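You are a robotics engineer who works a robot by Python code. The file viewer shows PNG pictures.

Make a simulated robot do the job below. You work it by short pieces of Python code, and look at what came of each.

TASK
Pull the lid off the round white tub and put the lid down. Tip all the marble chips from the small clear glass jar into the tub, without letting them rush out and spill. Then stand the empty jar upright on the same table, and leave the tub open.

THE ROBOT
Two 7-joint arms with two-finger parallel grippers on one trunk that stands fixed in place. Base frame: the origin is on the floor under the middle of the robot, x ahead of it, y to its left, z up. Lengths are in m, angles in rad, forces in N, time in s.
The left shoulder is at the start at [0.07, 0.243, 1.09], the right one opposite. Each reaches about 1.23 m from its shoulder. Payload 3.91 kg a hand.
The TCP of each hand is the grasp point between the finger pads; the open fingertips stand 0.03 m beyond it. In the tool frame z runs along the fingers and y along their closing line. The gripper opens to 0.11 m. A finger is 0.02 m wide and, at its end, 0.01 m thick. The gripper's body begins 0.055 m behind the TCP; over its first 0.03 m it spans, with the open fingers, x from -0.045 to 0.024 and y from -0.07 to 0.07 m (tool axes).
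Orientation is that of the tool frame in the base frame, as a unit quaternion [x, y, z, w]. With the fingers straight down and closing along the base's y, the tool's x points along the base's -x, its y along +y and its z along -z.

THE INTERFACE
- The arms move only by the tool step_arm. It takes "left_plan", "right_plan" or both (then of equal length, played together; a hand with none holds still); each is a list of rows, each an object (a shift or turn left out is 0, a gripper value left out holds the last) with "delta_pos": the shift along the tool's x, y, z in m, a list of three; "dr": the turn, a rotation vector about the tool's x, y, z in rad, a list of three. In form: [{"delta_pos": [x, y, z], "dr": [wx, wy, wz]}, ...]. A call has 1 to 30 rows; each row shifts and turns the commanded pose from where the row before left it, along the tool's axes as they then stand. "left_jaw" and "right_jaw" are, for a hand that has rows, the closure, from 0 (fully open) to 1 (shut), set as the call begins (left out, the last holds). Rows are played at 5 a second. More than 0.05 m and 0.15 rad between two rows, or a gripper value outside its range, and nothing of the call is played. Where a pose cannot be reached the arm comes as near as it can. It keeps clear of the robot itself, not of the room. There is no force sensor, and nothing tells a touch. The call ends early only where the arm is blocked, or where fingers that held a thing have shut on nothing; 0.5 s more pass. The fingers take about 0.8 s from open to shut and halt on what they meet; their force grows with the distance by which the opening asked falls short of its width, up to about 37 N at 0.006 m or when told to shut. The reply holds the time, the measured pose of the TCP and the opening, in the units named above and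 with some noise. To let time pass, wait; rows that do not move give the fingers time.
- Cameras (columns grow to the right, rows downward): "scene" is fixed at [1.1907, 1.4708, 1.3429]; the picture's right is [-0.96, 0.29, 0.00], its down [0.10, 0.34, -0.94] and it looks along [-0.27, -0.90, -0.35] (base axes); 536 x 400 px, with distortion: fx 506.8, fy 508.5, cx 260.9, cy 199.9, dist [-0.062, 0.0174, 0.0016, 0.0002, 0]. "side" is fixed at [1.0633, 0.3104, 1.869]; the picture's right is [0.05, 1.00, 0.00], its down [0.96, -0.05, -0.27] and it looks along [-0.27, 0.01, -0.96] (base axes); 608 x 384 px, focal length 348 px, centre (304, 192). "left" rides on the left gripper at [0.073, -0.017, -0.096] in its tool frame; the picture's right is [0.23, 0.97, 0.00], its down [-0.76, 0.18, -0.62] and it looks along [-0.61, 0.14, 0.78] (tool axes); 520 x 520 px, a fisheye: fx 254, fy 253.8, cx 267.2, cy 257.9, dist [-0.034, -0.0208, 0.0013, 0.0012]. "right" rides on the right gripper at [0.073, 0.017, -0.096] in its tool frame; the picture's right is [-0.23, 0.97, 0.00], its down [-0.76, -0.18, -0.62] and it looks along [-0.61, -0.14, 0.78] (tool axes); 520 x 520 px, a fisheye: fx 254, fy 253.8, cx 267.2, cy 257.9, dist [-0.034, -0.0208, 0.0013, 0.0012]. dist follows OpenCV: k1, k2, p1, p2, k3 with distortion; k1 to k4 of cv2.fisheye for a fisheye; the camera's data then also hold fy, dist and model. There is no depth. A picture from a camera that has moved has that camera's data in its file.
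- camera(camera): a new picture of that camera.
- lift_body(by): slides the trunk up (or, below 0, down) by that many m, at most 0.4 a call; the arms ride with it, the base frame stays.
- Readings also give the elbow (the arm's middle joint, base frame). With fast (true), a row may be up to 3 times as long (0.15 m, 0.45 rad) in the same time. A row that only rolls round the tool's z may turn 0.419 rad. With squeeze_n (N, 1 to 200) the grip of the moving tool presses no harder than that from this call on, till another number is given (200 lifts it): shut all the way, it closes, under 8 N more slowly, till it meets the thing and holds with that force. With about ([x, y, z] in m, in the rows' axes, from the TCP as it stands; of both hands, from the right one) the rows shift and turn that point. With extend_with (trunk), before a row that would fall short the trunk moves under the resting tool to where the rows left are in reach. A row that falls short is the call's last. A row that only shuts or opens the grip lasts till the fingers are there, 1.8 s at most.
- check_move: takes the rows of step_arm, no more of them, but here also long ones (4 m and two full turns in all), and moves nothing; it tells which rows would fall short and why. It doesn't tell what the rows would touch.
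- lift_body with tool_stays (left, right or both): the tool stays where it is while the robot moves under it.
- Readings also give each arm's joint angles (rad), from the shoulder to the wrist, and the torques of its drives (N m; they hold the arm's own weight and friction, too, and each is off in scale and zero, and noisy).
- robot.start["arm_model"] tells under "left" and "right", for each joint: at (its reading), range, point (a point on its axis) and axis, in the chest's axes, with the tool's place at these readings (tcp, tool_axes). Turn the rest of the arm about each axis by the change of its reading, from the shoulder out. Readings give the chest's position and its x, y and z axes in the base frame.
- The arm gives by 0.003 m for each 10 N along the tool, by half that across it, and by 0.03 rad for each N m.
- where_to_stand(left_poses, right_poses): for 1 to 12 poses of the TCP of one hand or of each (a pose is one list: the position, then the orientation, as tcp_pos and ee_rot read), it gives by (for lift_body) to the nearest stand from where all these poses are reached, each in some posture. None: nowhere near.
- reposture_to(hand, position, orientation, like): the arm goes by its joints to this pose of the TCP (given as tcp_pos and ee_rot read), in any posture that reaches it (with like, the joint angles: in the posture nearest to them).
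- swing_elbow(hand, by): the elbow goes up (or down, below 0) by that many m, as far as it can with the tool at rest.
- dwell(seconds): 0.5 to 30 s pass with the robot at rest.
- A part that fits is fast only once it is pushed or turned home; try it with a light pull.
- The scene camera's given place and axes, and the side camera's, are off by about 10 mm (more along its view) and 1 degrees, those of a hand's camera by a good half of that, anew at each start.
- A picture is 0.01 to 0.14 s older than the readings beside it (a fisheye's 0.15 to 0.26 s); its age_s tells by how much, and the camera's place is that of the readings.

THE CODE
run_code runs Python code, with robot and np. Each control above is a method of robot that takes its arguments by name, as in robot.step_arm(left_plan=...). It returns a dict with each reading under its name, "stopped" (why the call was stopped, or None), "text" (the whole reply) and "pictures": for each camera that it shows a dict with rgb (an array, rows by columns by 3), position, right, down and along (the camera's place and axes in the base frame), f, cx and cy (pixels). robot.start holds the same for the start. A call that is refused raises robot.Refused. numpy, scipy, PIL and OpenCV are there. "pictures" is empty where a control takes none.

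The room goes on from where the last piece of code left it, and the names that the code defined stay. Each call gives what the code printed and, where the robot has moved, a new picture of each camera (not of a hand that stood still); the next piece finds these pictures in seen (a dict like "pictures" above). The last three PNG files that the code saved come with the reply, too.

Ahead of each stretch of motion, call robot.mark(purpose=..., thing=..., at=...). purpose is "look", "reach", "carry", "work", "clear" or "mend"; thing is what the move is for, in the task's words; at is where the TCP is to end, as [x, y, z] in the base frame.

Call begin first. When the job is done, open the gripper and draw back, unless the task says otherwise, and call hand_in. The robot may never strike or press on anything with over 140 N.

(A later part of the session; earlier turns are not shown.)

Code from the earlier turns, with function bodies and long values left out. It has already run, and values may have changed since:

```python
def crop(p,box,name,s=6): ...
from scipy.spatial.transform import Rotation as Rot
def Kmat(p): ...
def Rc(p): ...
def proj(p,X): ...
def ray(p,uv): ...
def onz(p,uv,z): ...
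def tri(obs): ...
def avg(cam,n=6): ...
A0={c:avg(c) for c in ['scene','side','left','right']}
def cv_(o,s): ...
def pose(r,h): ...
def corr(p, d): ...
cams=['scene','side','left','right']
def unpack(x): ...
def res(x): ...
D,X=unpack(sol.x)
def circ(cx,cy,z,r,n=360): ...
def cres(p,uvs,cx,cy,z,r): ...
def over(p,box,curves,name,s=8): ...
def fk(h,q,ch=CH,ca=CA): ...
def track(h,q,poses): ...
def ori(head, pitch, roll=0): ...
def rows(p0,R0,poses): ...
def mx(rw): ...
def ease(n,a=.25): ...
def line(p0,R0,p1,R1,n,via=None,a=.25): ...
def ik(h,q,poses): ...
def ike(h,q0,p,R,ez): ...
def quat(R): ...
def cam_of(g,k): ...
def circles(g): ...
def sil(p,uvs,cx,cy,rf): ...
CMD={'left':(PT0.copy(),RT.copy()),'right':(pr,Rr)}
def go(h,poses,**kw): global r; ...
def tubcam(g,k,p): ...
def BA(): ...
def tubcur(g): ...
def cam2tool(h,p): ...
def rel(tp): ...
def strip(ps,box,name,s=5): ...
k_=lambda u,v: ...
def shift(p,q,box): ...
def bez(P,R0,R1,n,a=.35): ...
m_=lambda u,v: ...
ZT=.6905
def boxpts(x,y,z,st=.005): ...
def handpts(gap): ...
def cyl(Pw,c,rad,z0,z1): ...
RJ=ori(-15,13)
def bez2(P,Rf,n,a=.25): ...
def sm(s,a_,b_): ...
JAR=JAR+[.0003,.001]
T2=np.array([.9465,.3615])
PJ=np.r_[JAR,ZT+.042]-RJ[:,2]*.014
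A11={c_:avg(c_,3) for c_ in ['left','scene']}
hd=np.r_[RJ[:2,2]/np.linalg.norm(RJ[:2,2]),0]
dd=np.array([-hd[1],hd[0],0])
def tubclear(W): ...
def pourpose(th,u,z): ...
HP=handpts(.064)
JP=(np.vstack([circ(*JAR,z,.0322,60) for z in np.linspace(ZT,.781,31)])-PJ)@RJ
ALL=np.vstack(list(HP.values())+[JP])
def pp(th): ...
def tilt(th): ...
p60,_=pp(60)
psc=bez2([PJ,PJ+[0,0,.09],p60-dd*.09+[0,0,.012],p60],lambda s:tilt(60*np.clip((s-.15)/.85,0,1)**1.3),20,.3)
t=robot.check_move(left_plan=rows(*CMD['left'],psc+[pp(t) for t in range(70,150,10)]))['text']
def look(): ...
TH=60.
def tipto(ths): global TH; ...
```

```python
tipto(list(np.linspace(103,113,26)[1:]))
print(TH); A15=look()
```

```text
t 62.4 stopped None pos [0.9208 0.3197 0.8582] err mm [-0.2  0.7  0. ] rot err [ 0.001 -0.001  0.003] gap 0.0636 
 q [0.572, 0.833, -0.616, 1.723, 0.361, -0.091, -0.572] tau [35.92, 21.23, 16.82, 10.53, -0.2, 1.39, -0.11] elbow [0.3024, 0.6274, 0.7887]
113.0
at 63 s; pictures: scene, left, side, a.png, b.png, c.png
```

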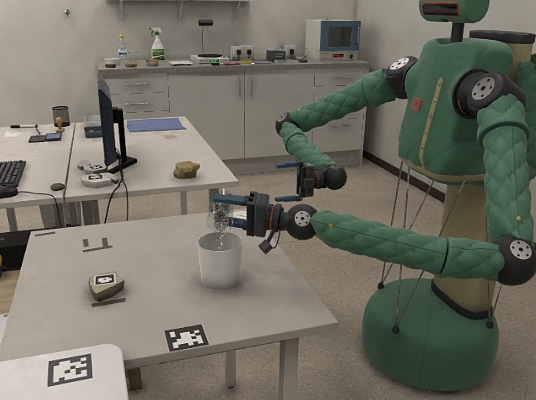

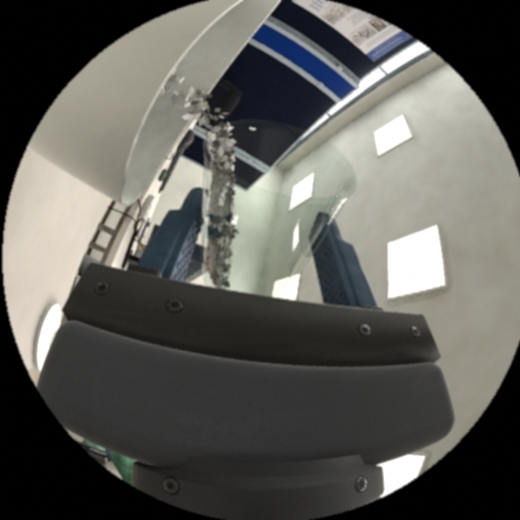

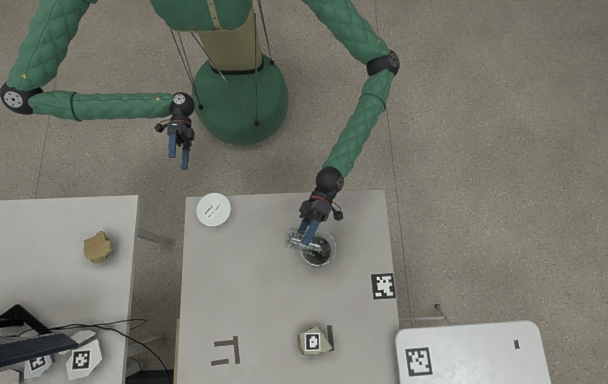

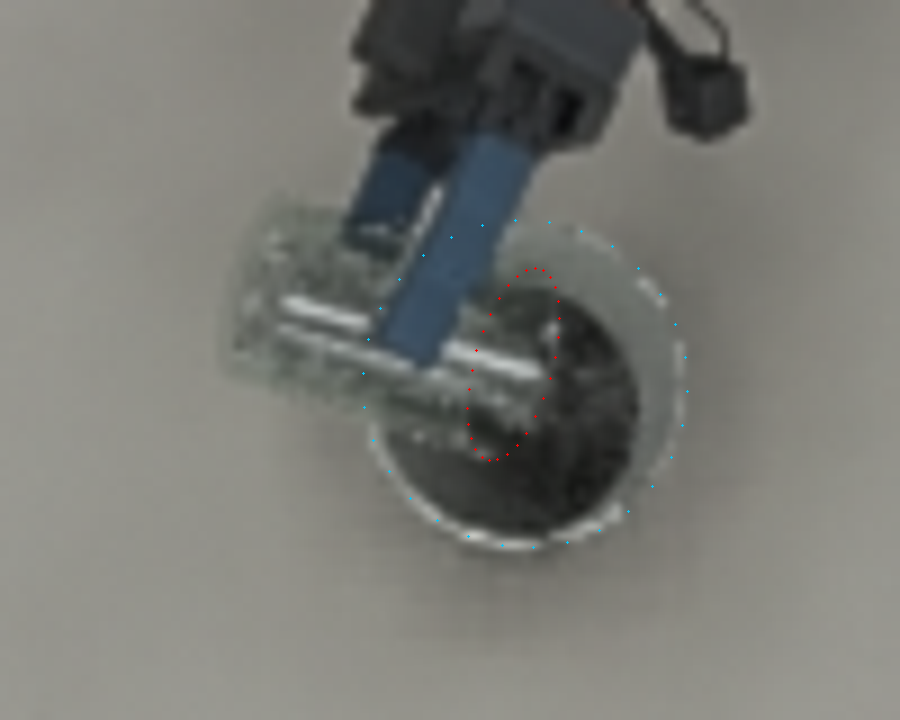

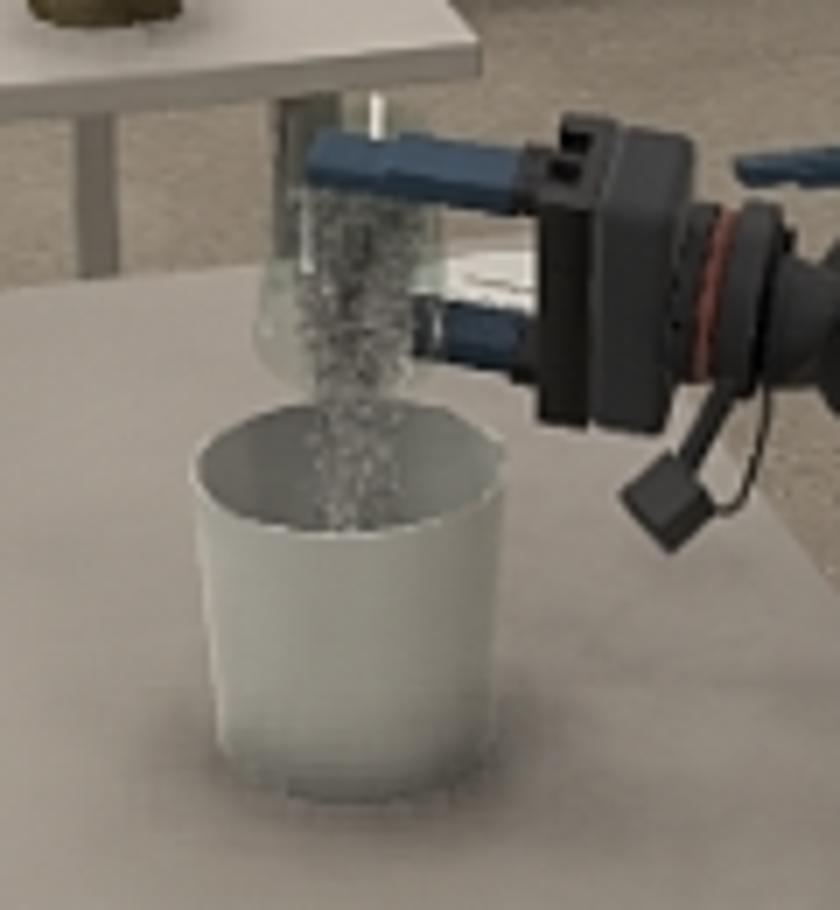

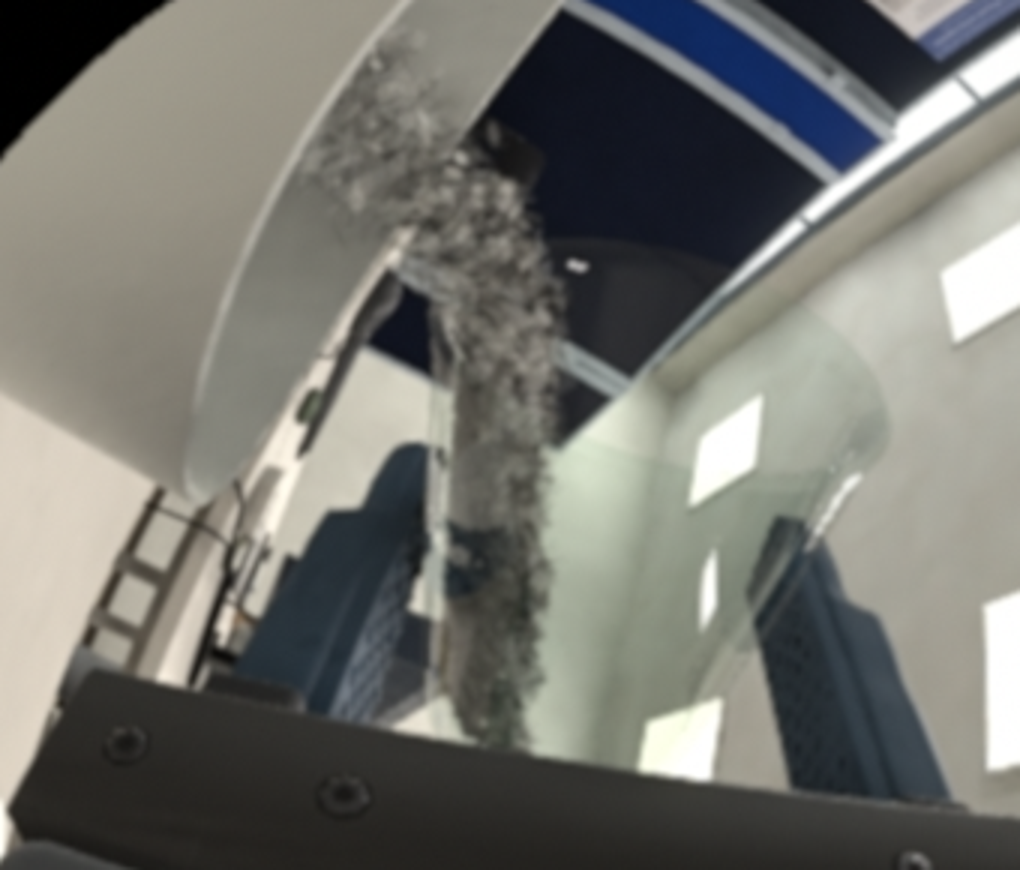

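```python
tipto(list(113+np.cumsum([.3]*8+[.5]*6+[.8]*6+[1.2]*6)))
print(TH); A16=look()
```

```text
t 68.7 stopped None pos [0.9251 0.3367 0.8545] err mm [-0.8 -0.6 -0.6] rot err [ 0.001  0.    -0.002] gap 0.0635 
 q [0.51, 0.777, -0.513, 1.695, 0.468, -0.054, -0.445] tau [33.91, 22.1, 15.67, 12.04, -0.02, 1.11, -0.06] elbow [0.2912, 0.6076, 0.7602]
130.4
at 69 s; pictures: scene, left, side, a.png, b.png, c.png
```

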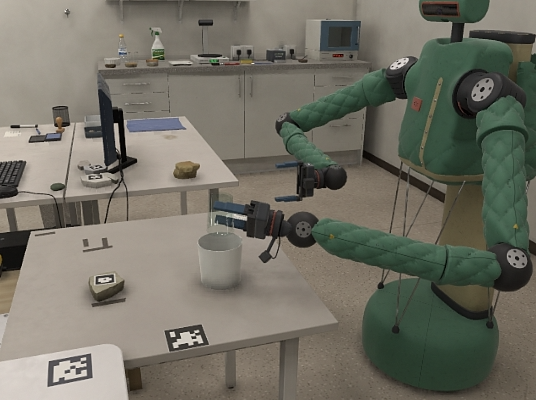

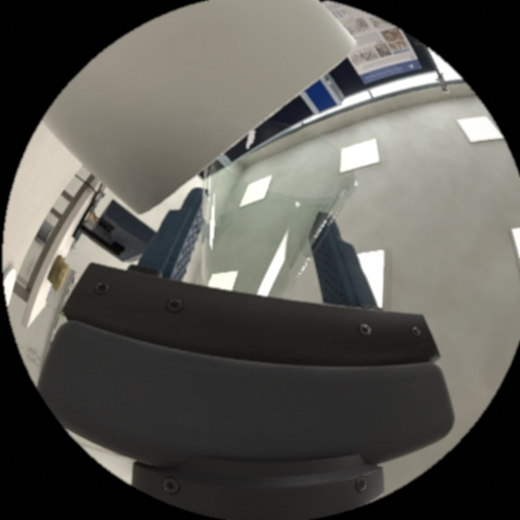

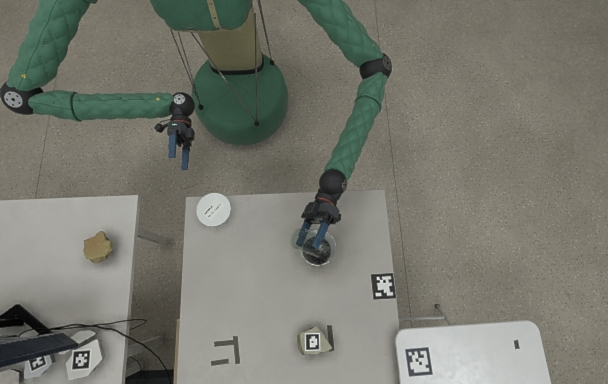

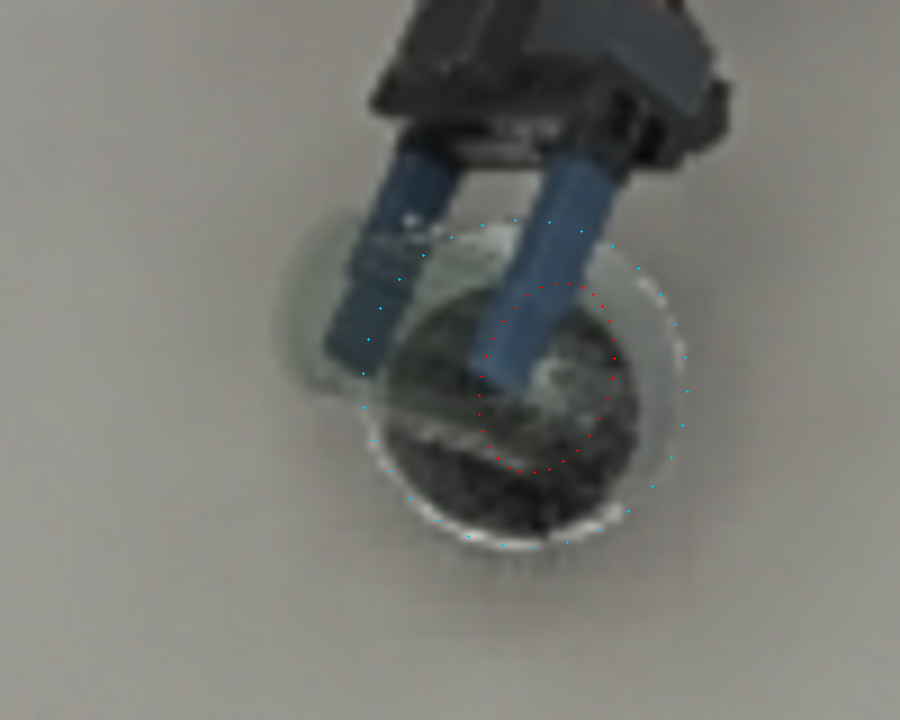

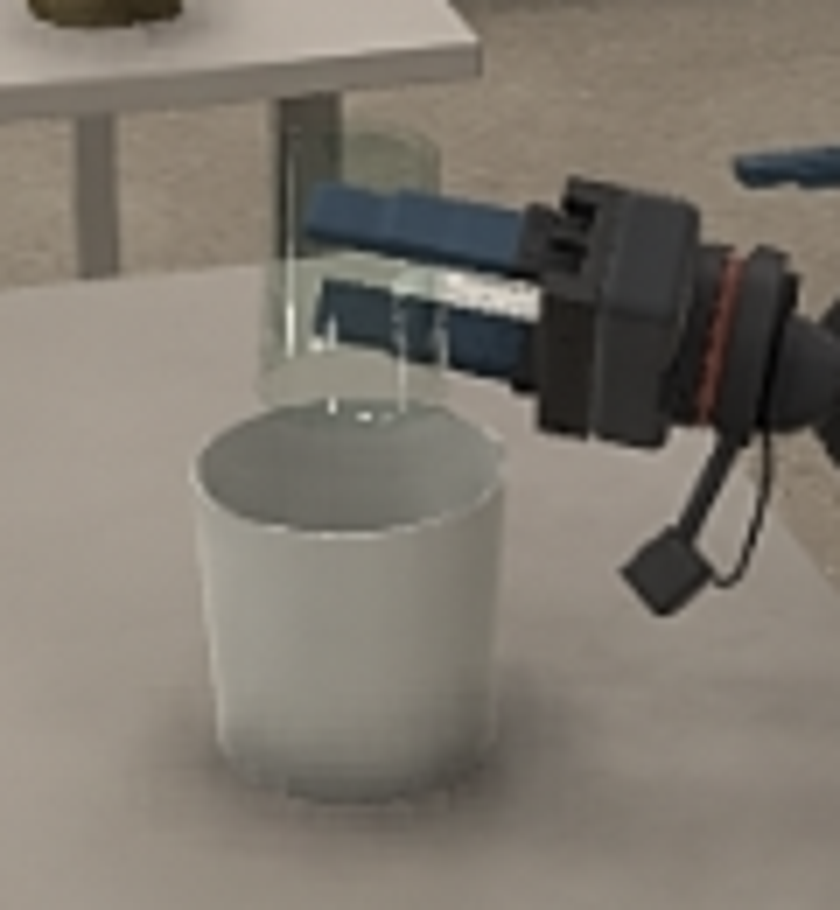

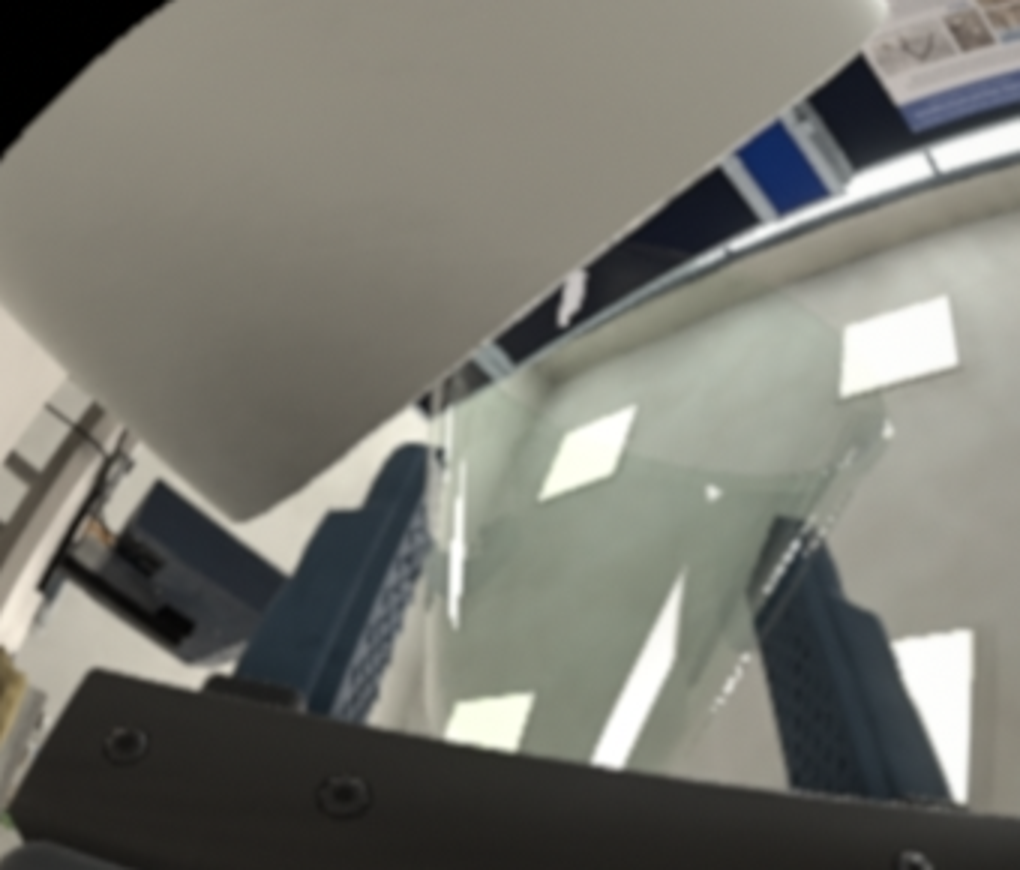

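```python
p0=CMD['left'][0]; n=30
pos=bez([p0,p0-dd*.11+[0,0,.022],PJ+[0,0,.115],PJ+[0,0,.0003]],RJ,RJ,n,.42)
ths=np.r_[TH*(1-ease(23,.25)),np.zeros(n-23)]
psb=[(p,tilt(t)) for (p,_),t in zip(pos,ths)]
cl_=[(round(float(tubclear(p+ALL@R.T)),3),round(float((p+ALL@R.T)[:,2].min()-ZT),3)) for p,R in psb]; print(cl_,mx(rows(*CMD['left'],psb)))
t=robot.check_move(left_plan=rows(*CMD['left'],psb))['text']; print(t)
if t.startswith('every') and min(k[0] for k in cl_)>=.007:
    robot.mark(purpose='carry',thing='empty jar',at=PJ.tolist())
    go('left',psb)
    A17={c_:avg(c_,3) for c_ in ['left','scene']}
    strip([A11['left'],A17['left']],(170,100,380,320),'a.png',3); strip([A11['scene'],A17['scene']],(175,185,265,265),'b.png',7)
```

```text
[(0.009, 0.057), (0.009, 0.06), (0.009, 0.065), (0.009, 0.073), (0.009, 0.083), (0.01, 0.097), (0.011, 0.105), (0.015, 0.111), (0.017, 0.113), (0.022, 0.113), (0.028, 0.113), (0.036, 0.114), (0.045, 0.114), (0.055, 0.109), (0.065, 0.103), (0.076, 0.096), (0.086, 0.089), (0.096, 0.08), (0.104, 0.071), (0.11, 0.061), (0.115, 0.052), (0.119, 0.042), (0.122, 0.033), (0.123, 0.024), (0.125, 0.017), (0.125, 0.011), (0.126, 0.006), (0.126, 0.003), (0.126, 0.001), (0.126, 0.0)] (np.float64(0.016850710261027444), np.float64(0.13185368998945599))
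every row is in reach
t 74.9 stopped None pos [0.9349 0.1185 0.7364] err mm [-0.8  0.3  0.5] rot err [-0.003 -0.002 -0.003] gap 0.0635 
 q [1.052, 0.695, -1.433, 1.686, -0.255, -0.723, -1.592] tau [42.9, 6.82, 18.43, 5.49, -0.83, -0.07, 0.01] elbow [0.4525, 0.5619, 0.877]
at 75 s; pictures: scene, left, side, a.png, b.png
```

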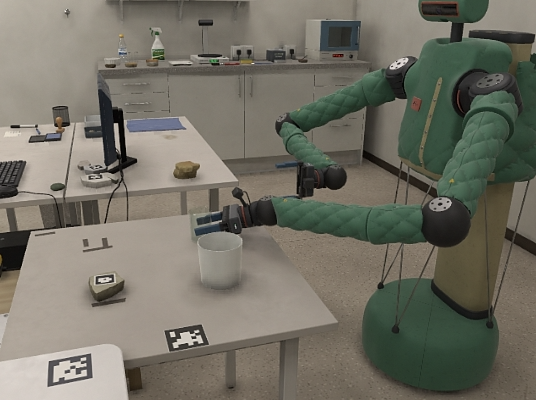

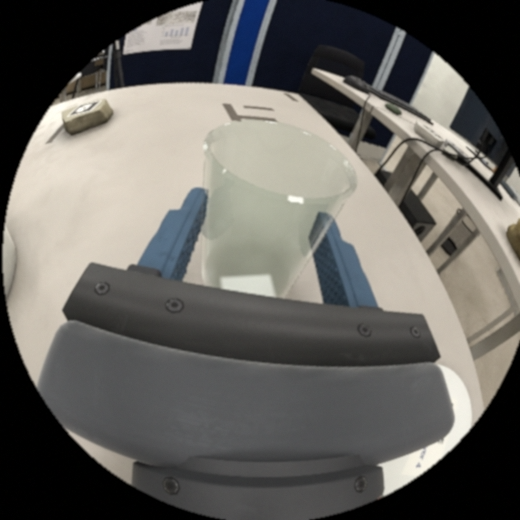

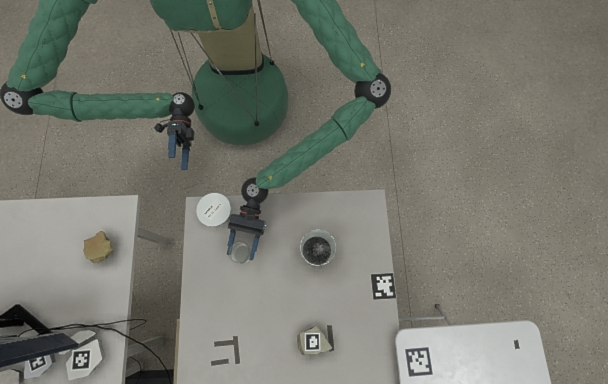

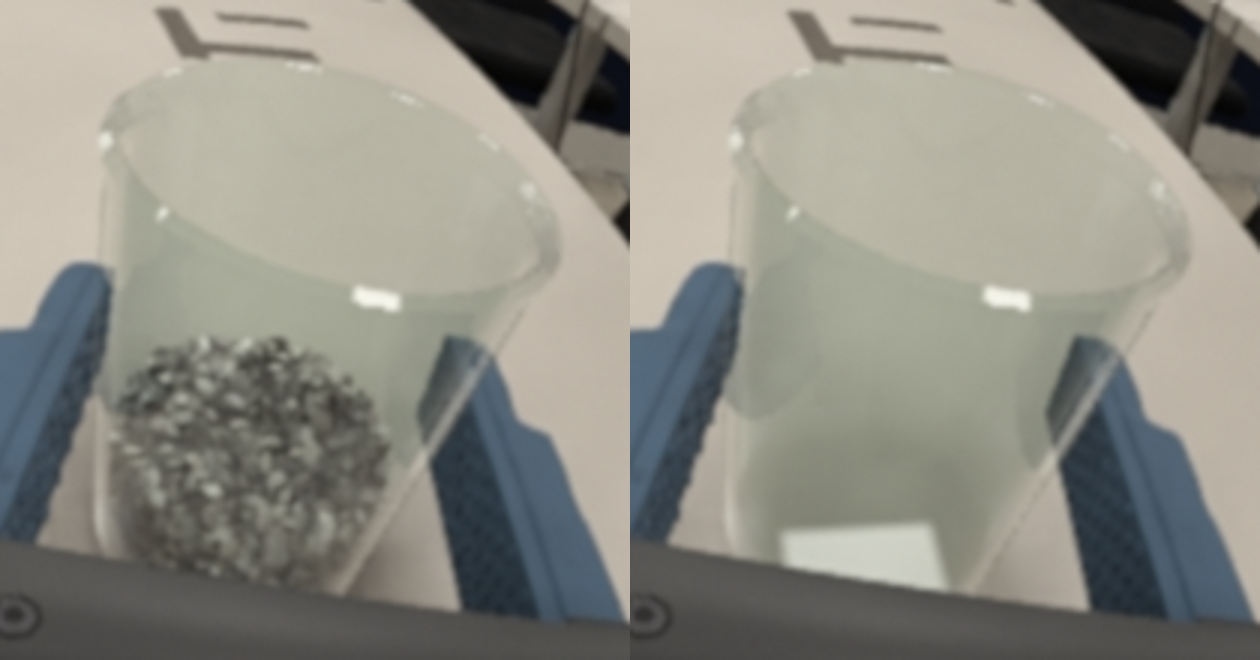

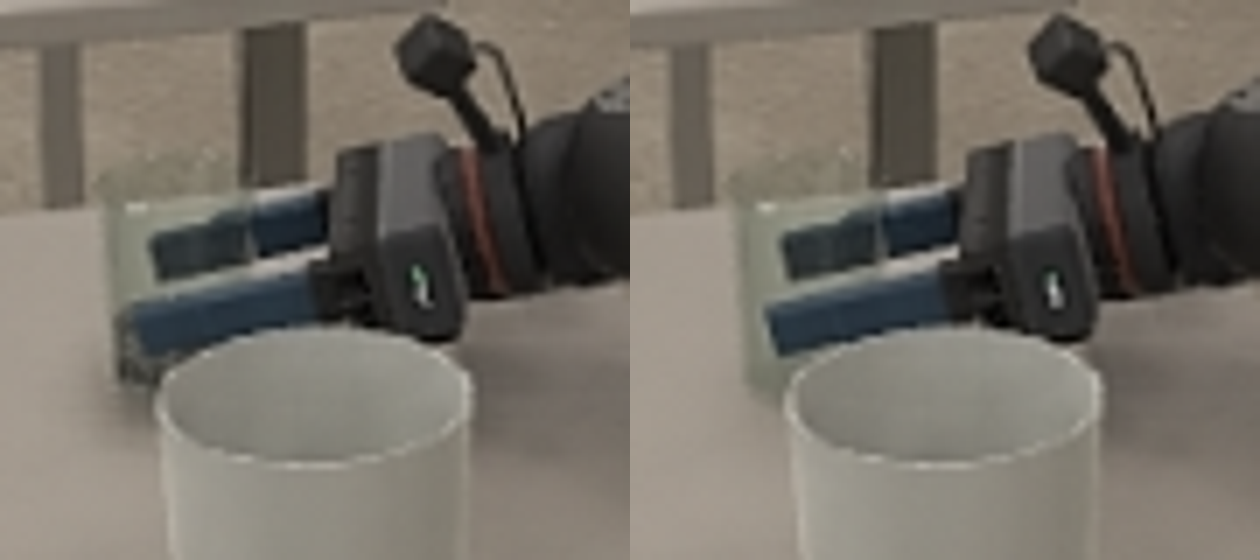

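```python
p0=CMD['left'][0]; PE=p0-hd*.15+[0,0,.12]
robot.mark(purpose='clear',thing='empty jar',at=PE.tolist())
go('left',[CMD['left']]*3+bez([p0,p0-RJ[:,2]*.07,PE],RJ,RJ,10),left_jaw=0)
A18={c_:avg(c_,5) for c_ in cams}
strip([A0['side'],A18['side']],(170,170,410,384),'a.png',3); crop(A18['scene'],(60,170,350,370),'b.png',4); crop(A18['side'],(185,185,365,295),'c.png',7)
```

```text
t 78.4 stopped None pos [0.791  0.1566 0.8574] err mm [ 0.2 -0.4  1.5] rot err [-0.003 -0.003 -0.003] gap 0.1102 
 q [1.122, 0.934, -1.431, 2.138, -0.101, -0.937, -1.676] tau [33.88, 8.93, 16.9, 5.25, -0.68, 0.01, 0.01] elbow [0.3893, 0.653, 0.9413]
at 78 s; pictures: scene, left, side, a.png, b.png, c.png
```

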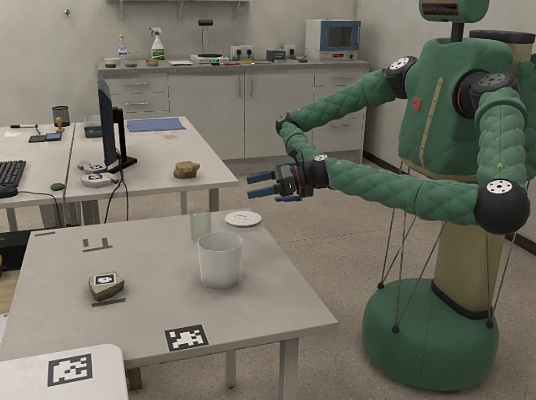

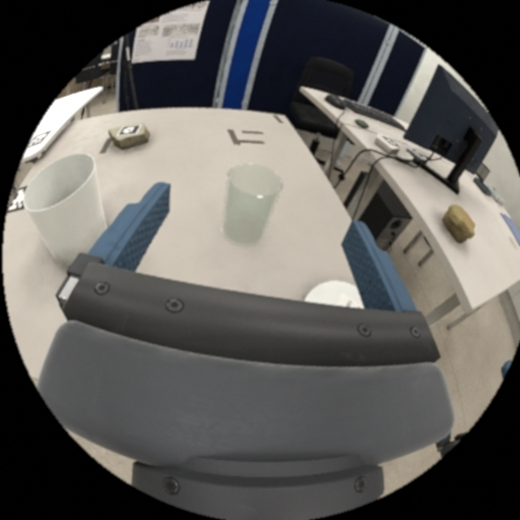

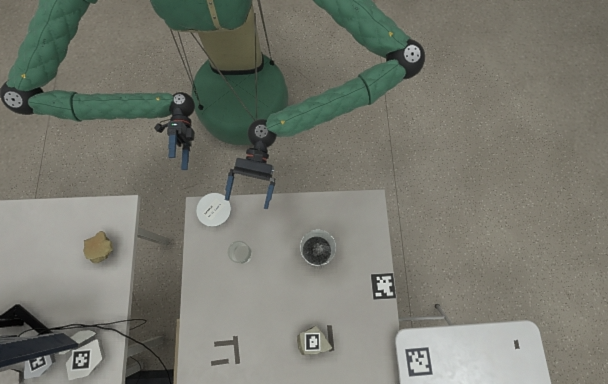

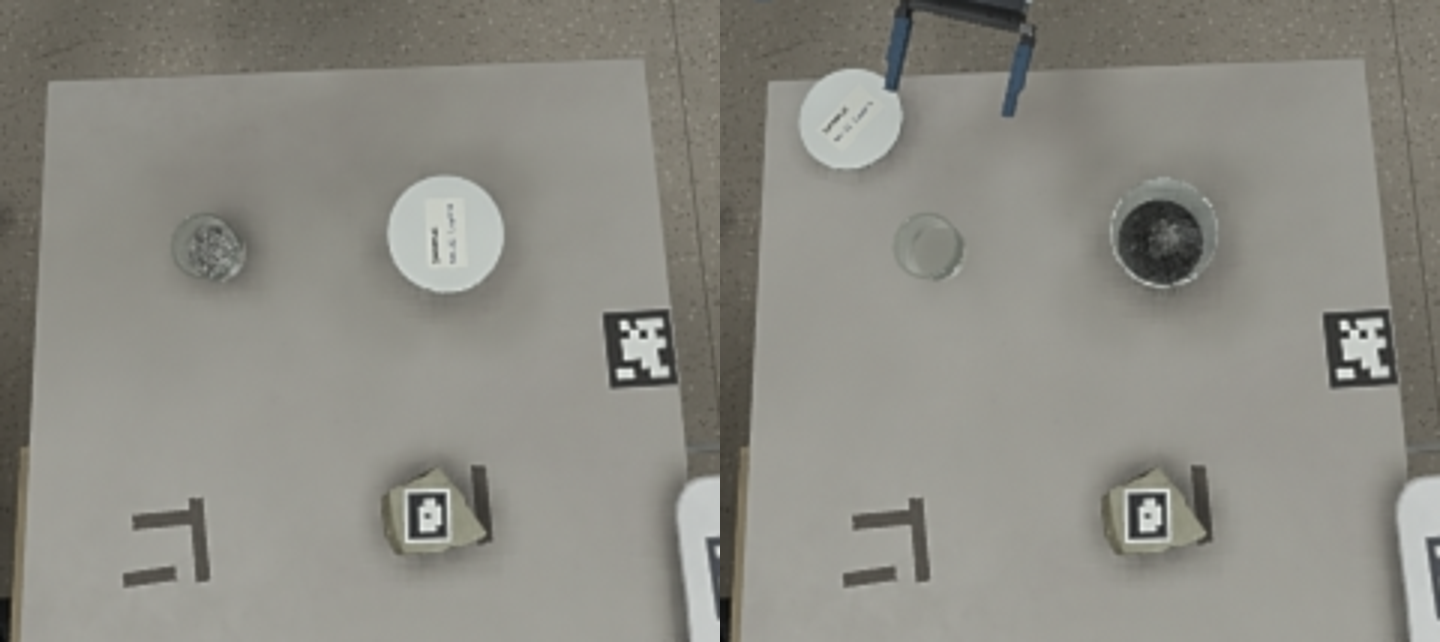

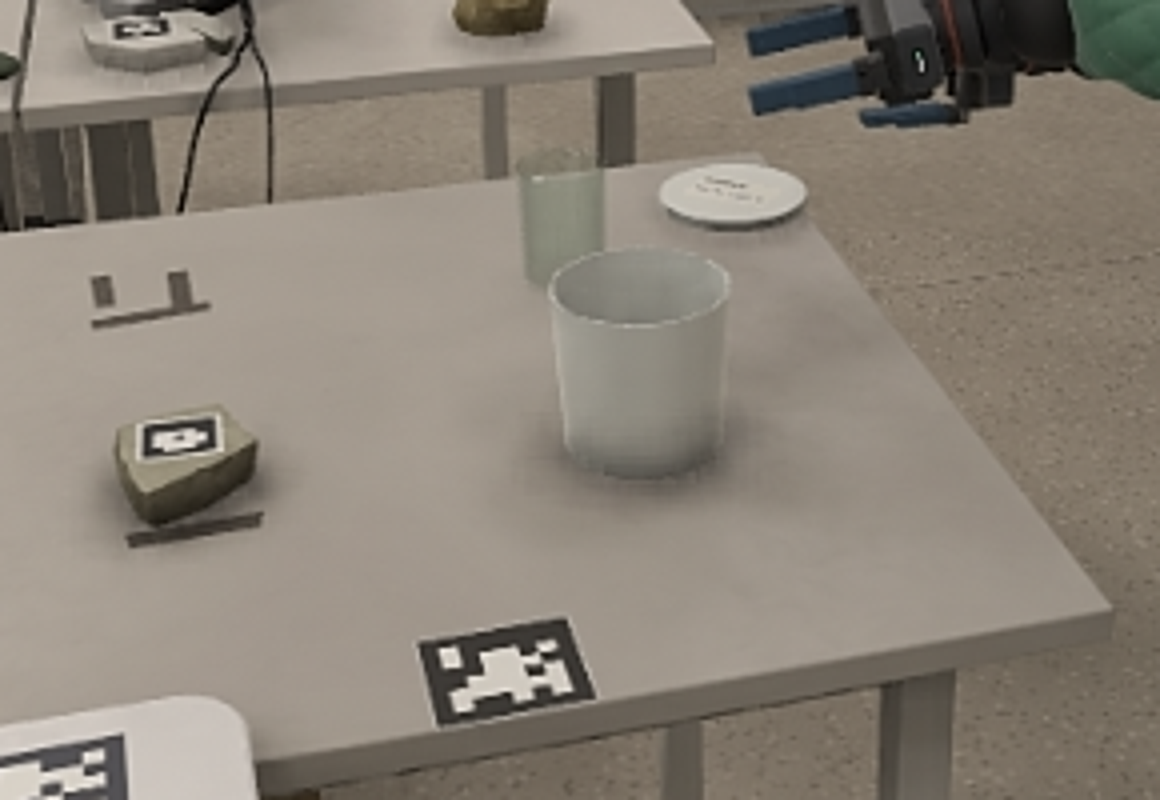

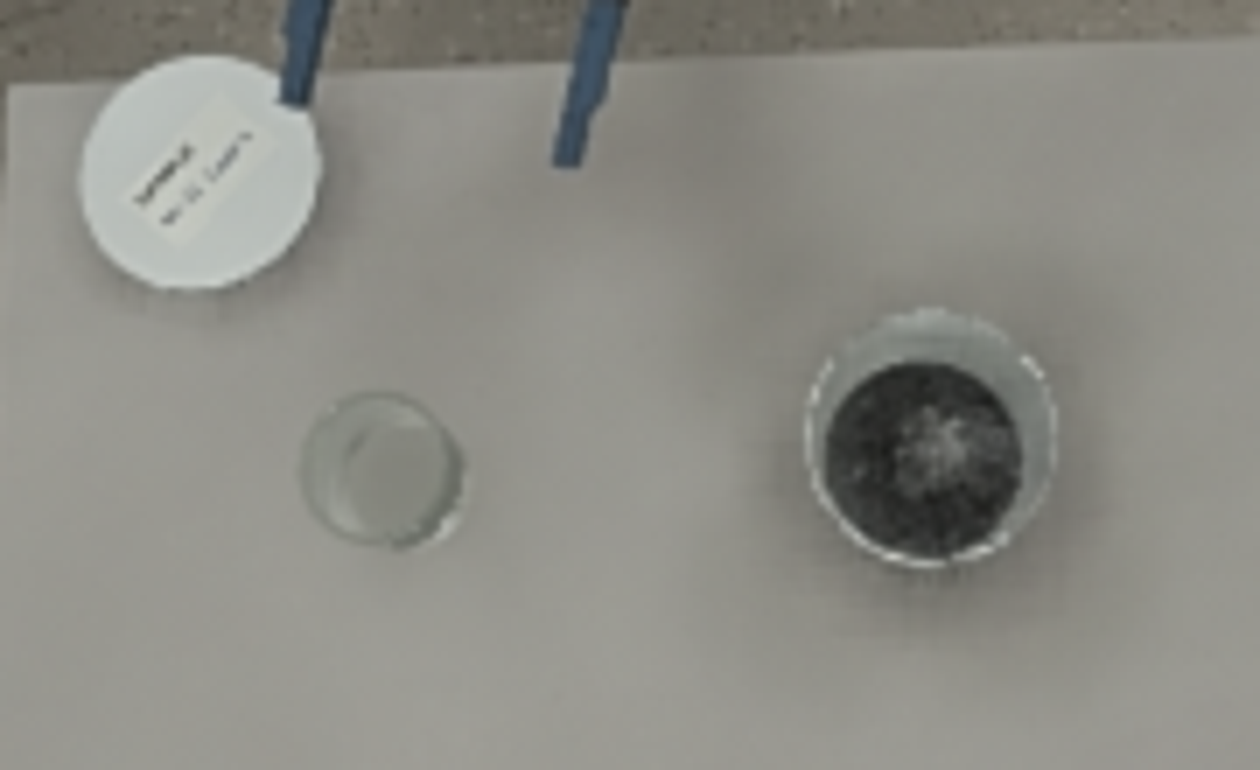

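Request:
hand_in()

```text
Handed in.
```

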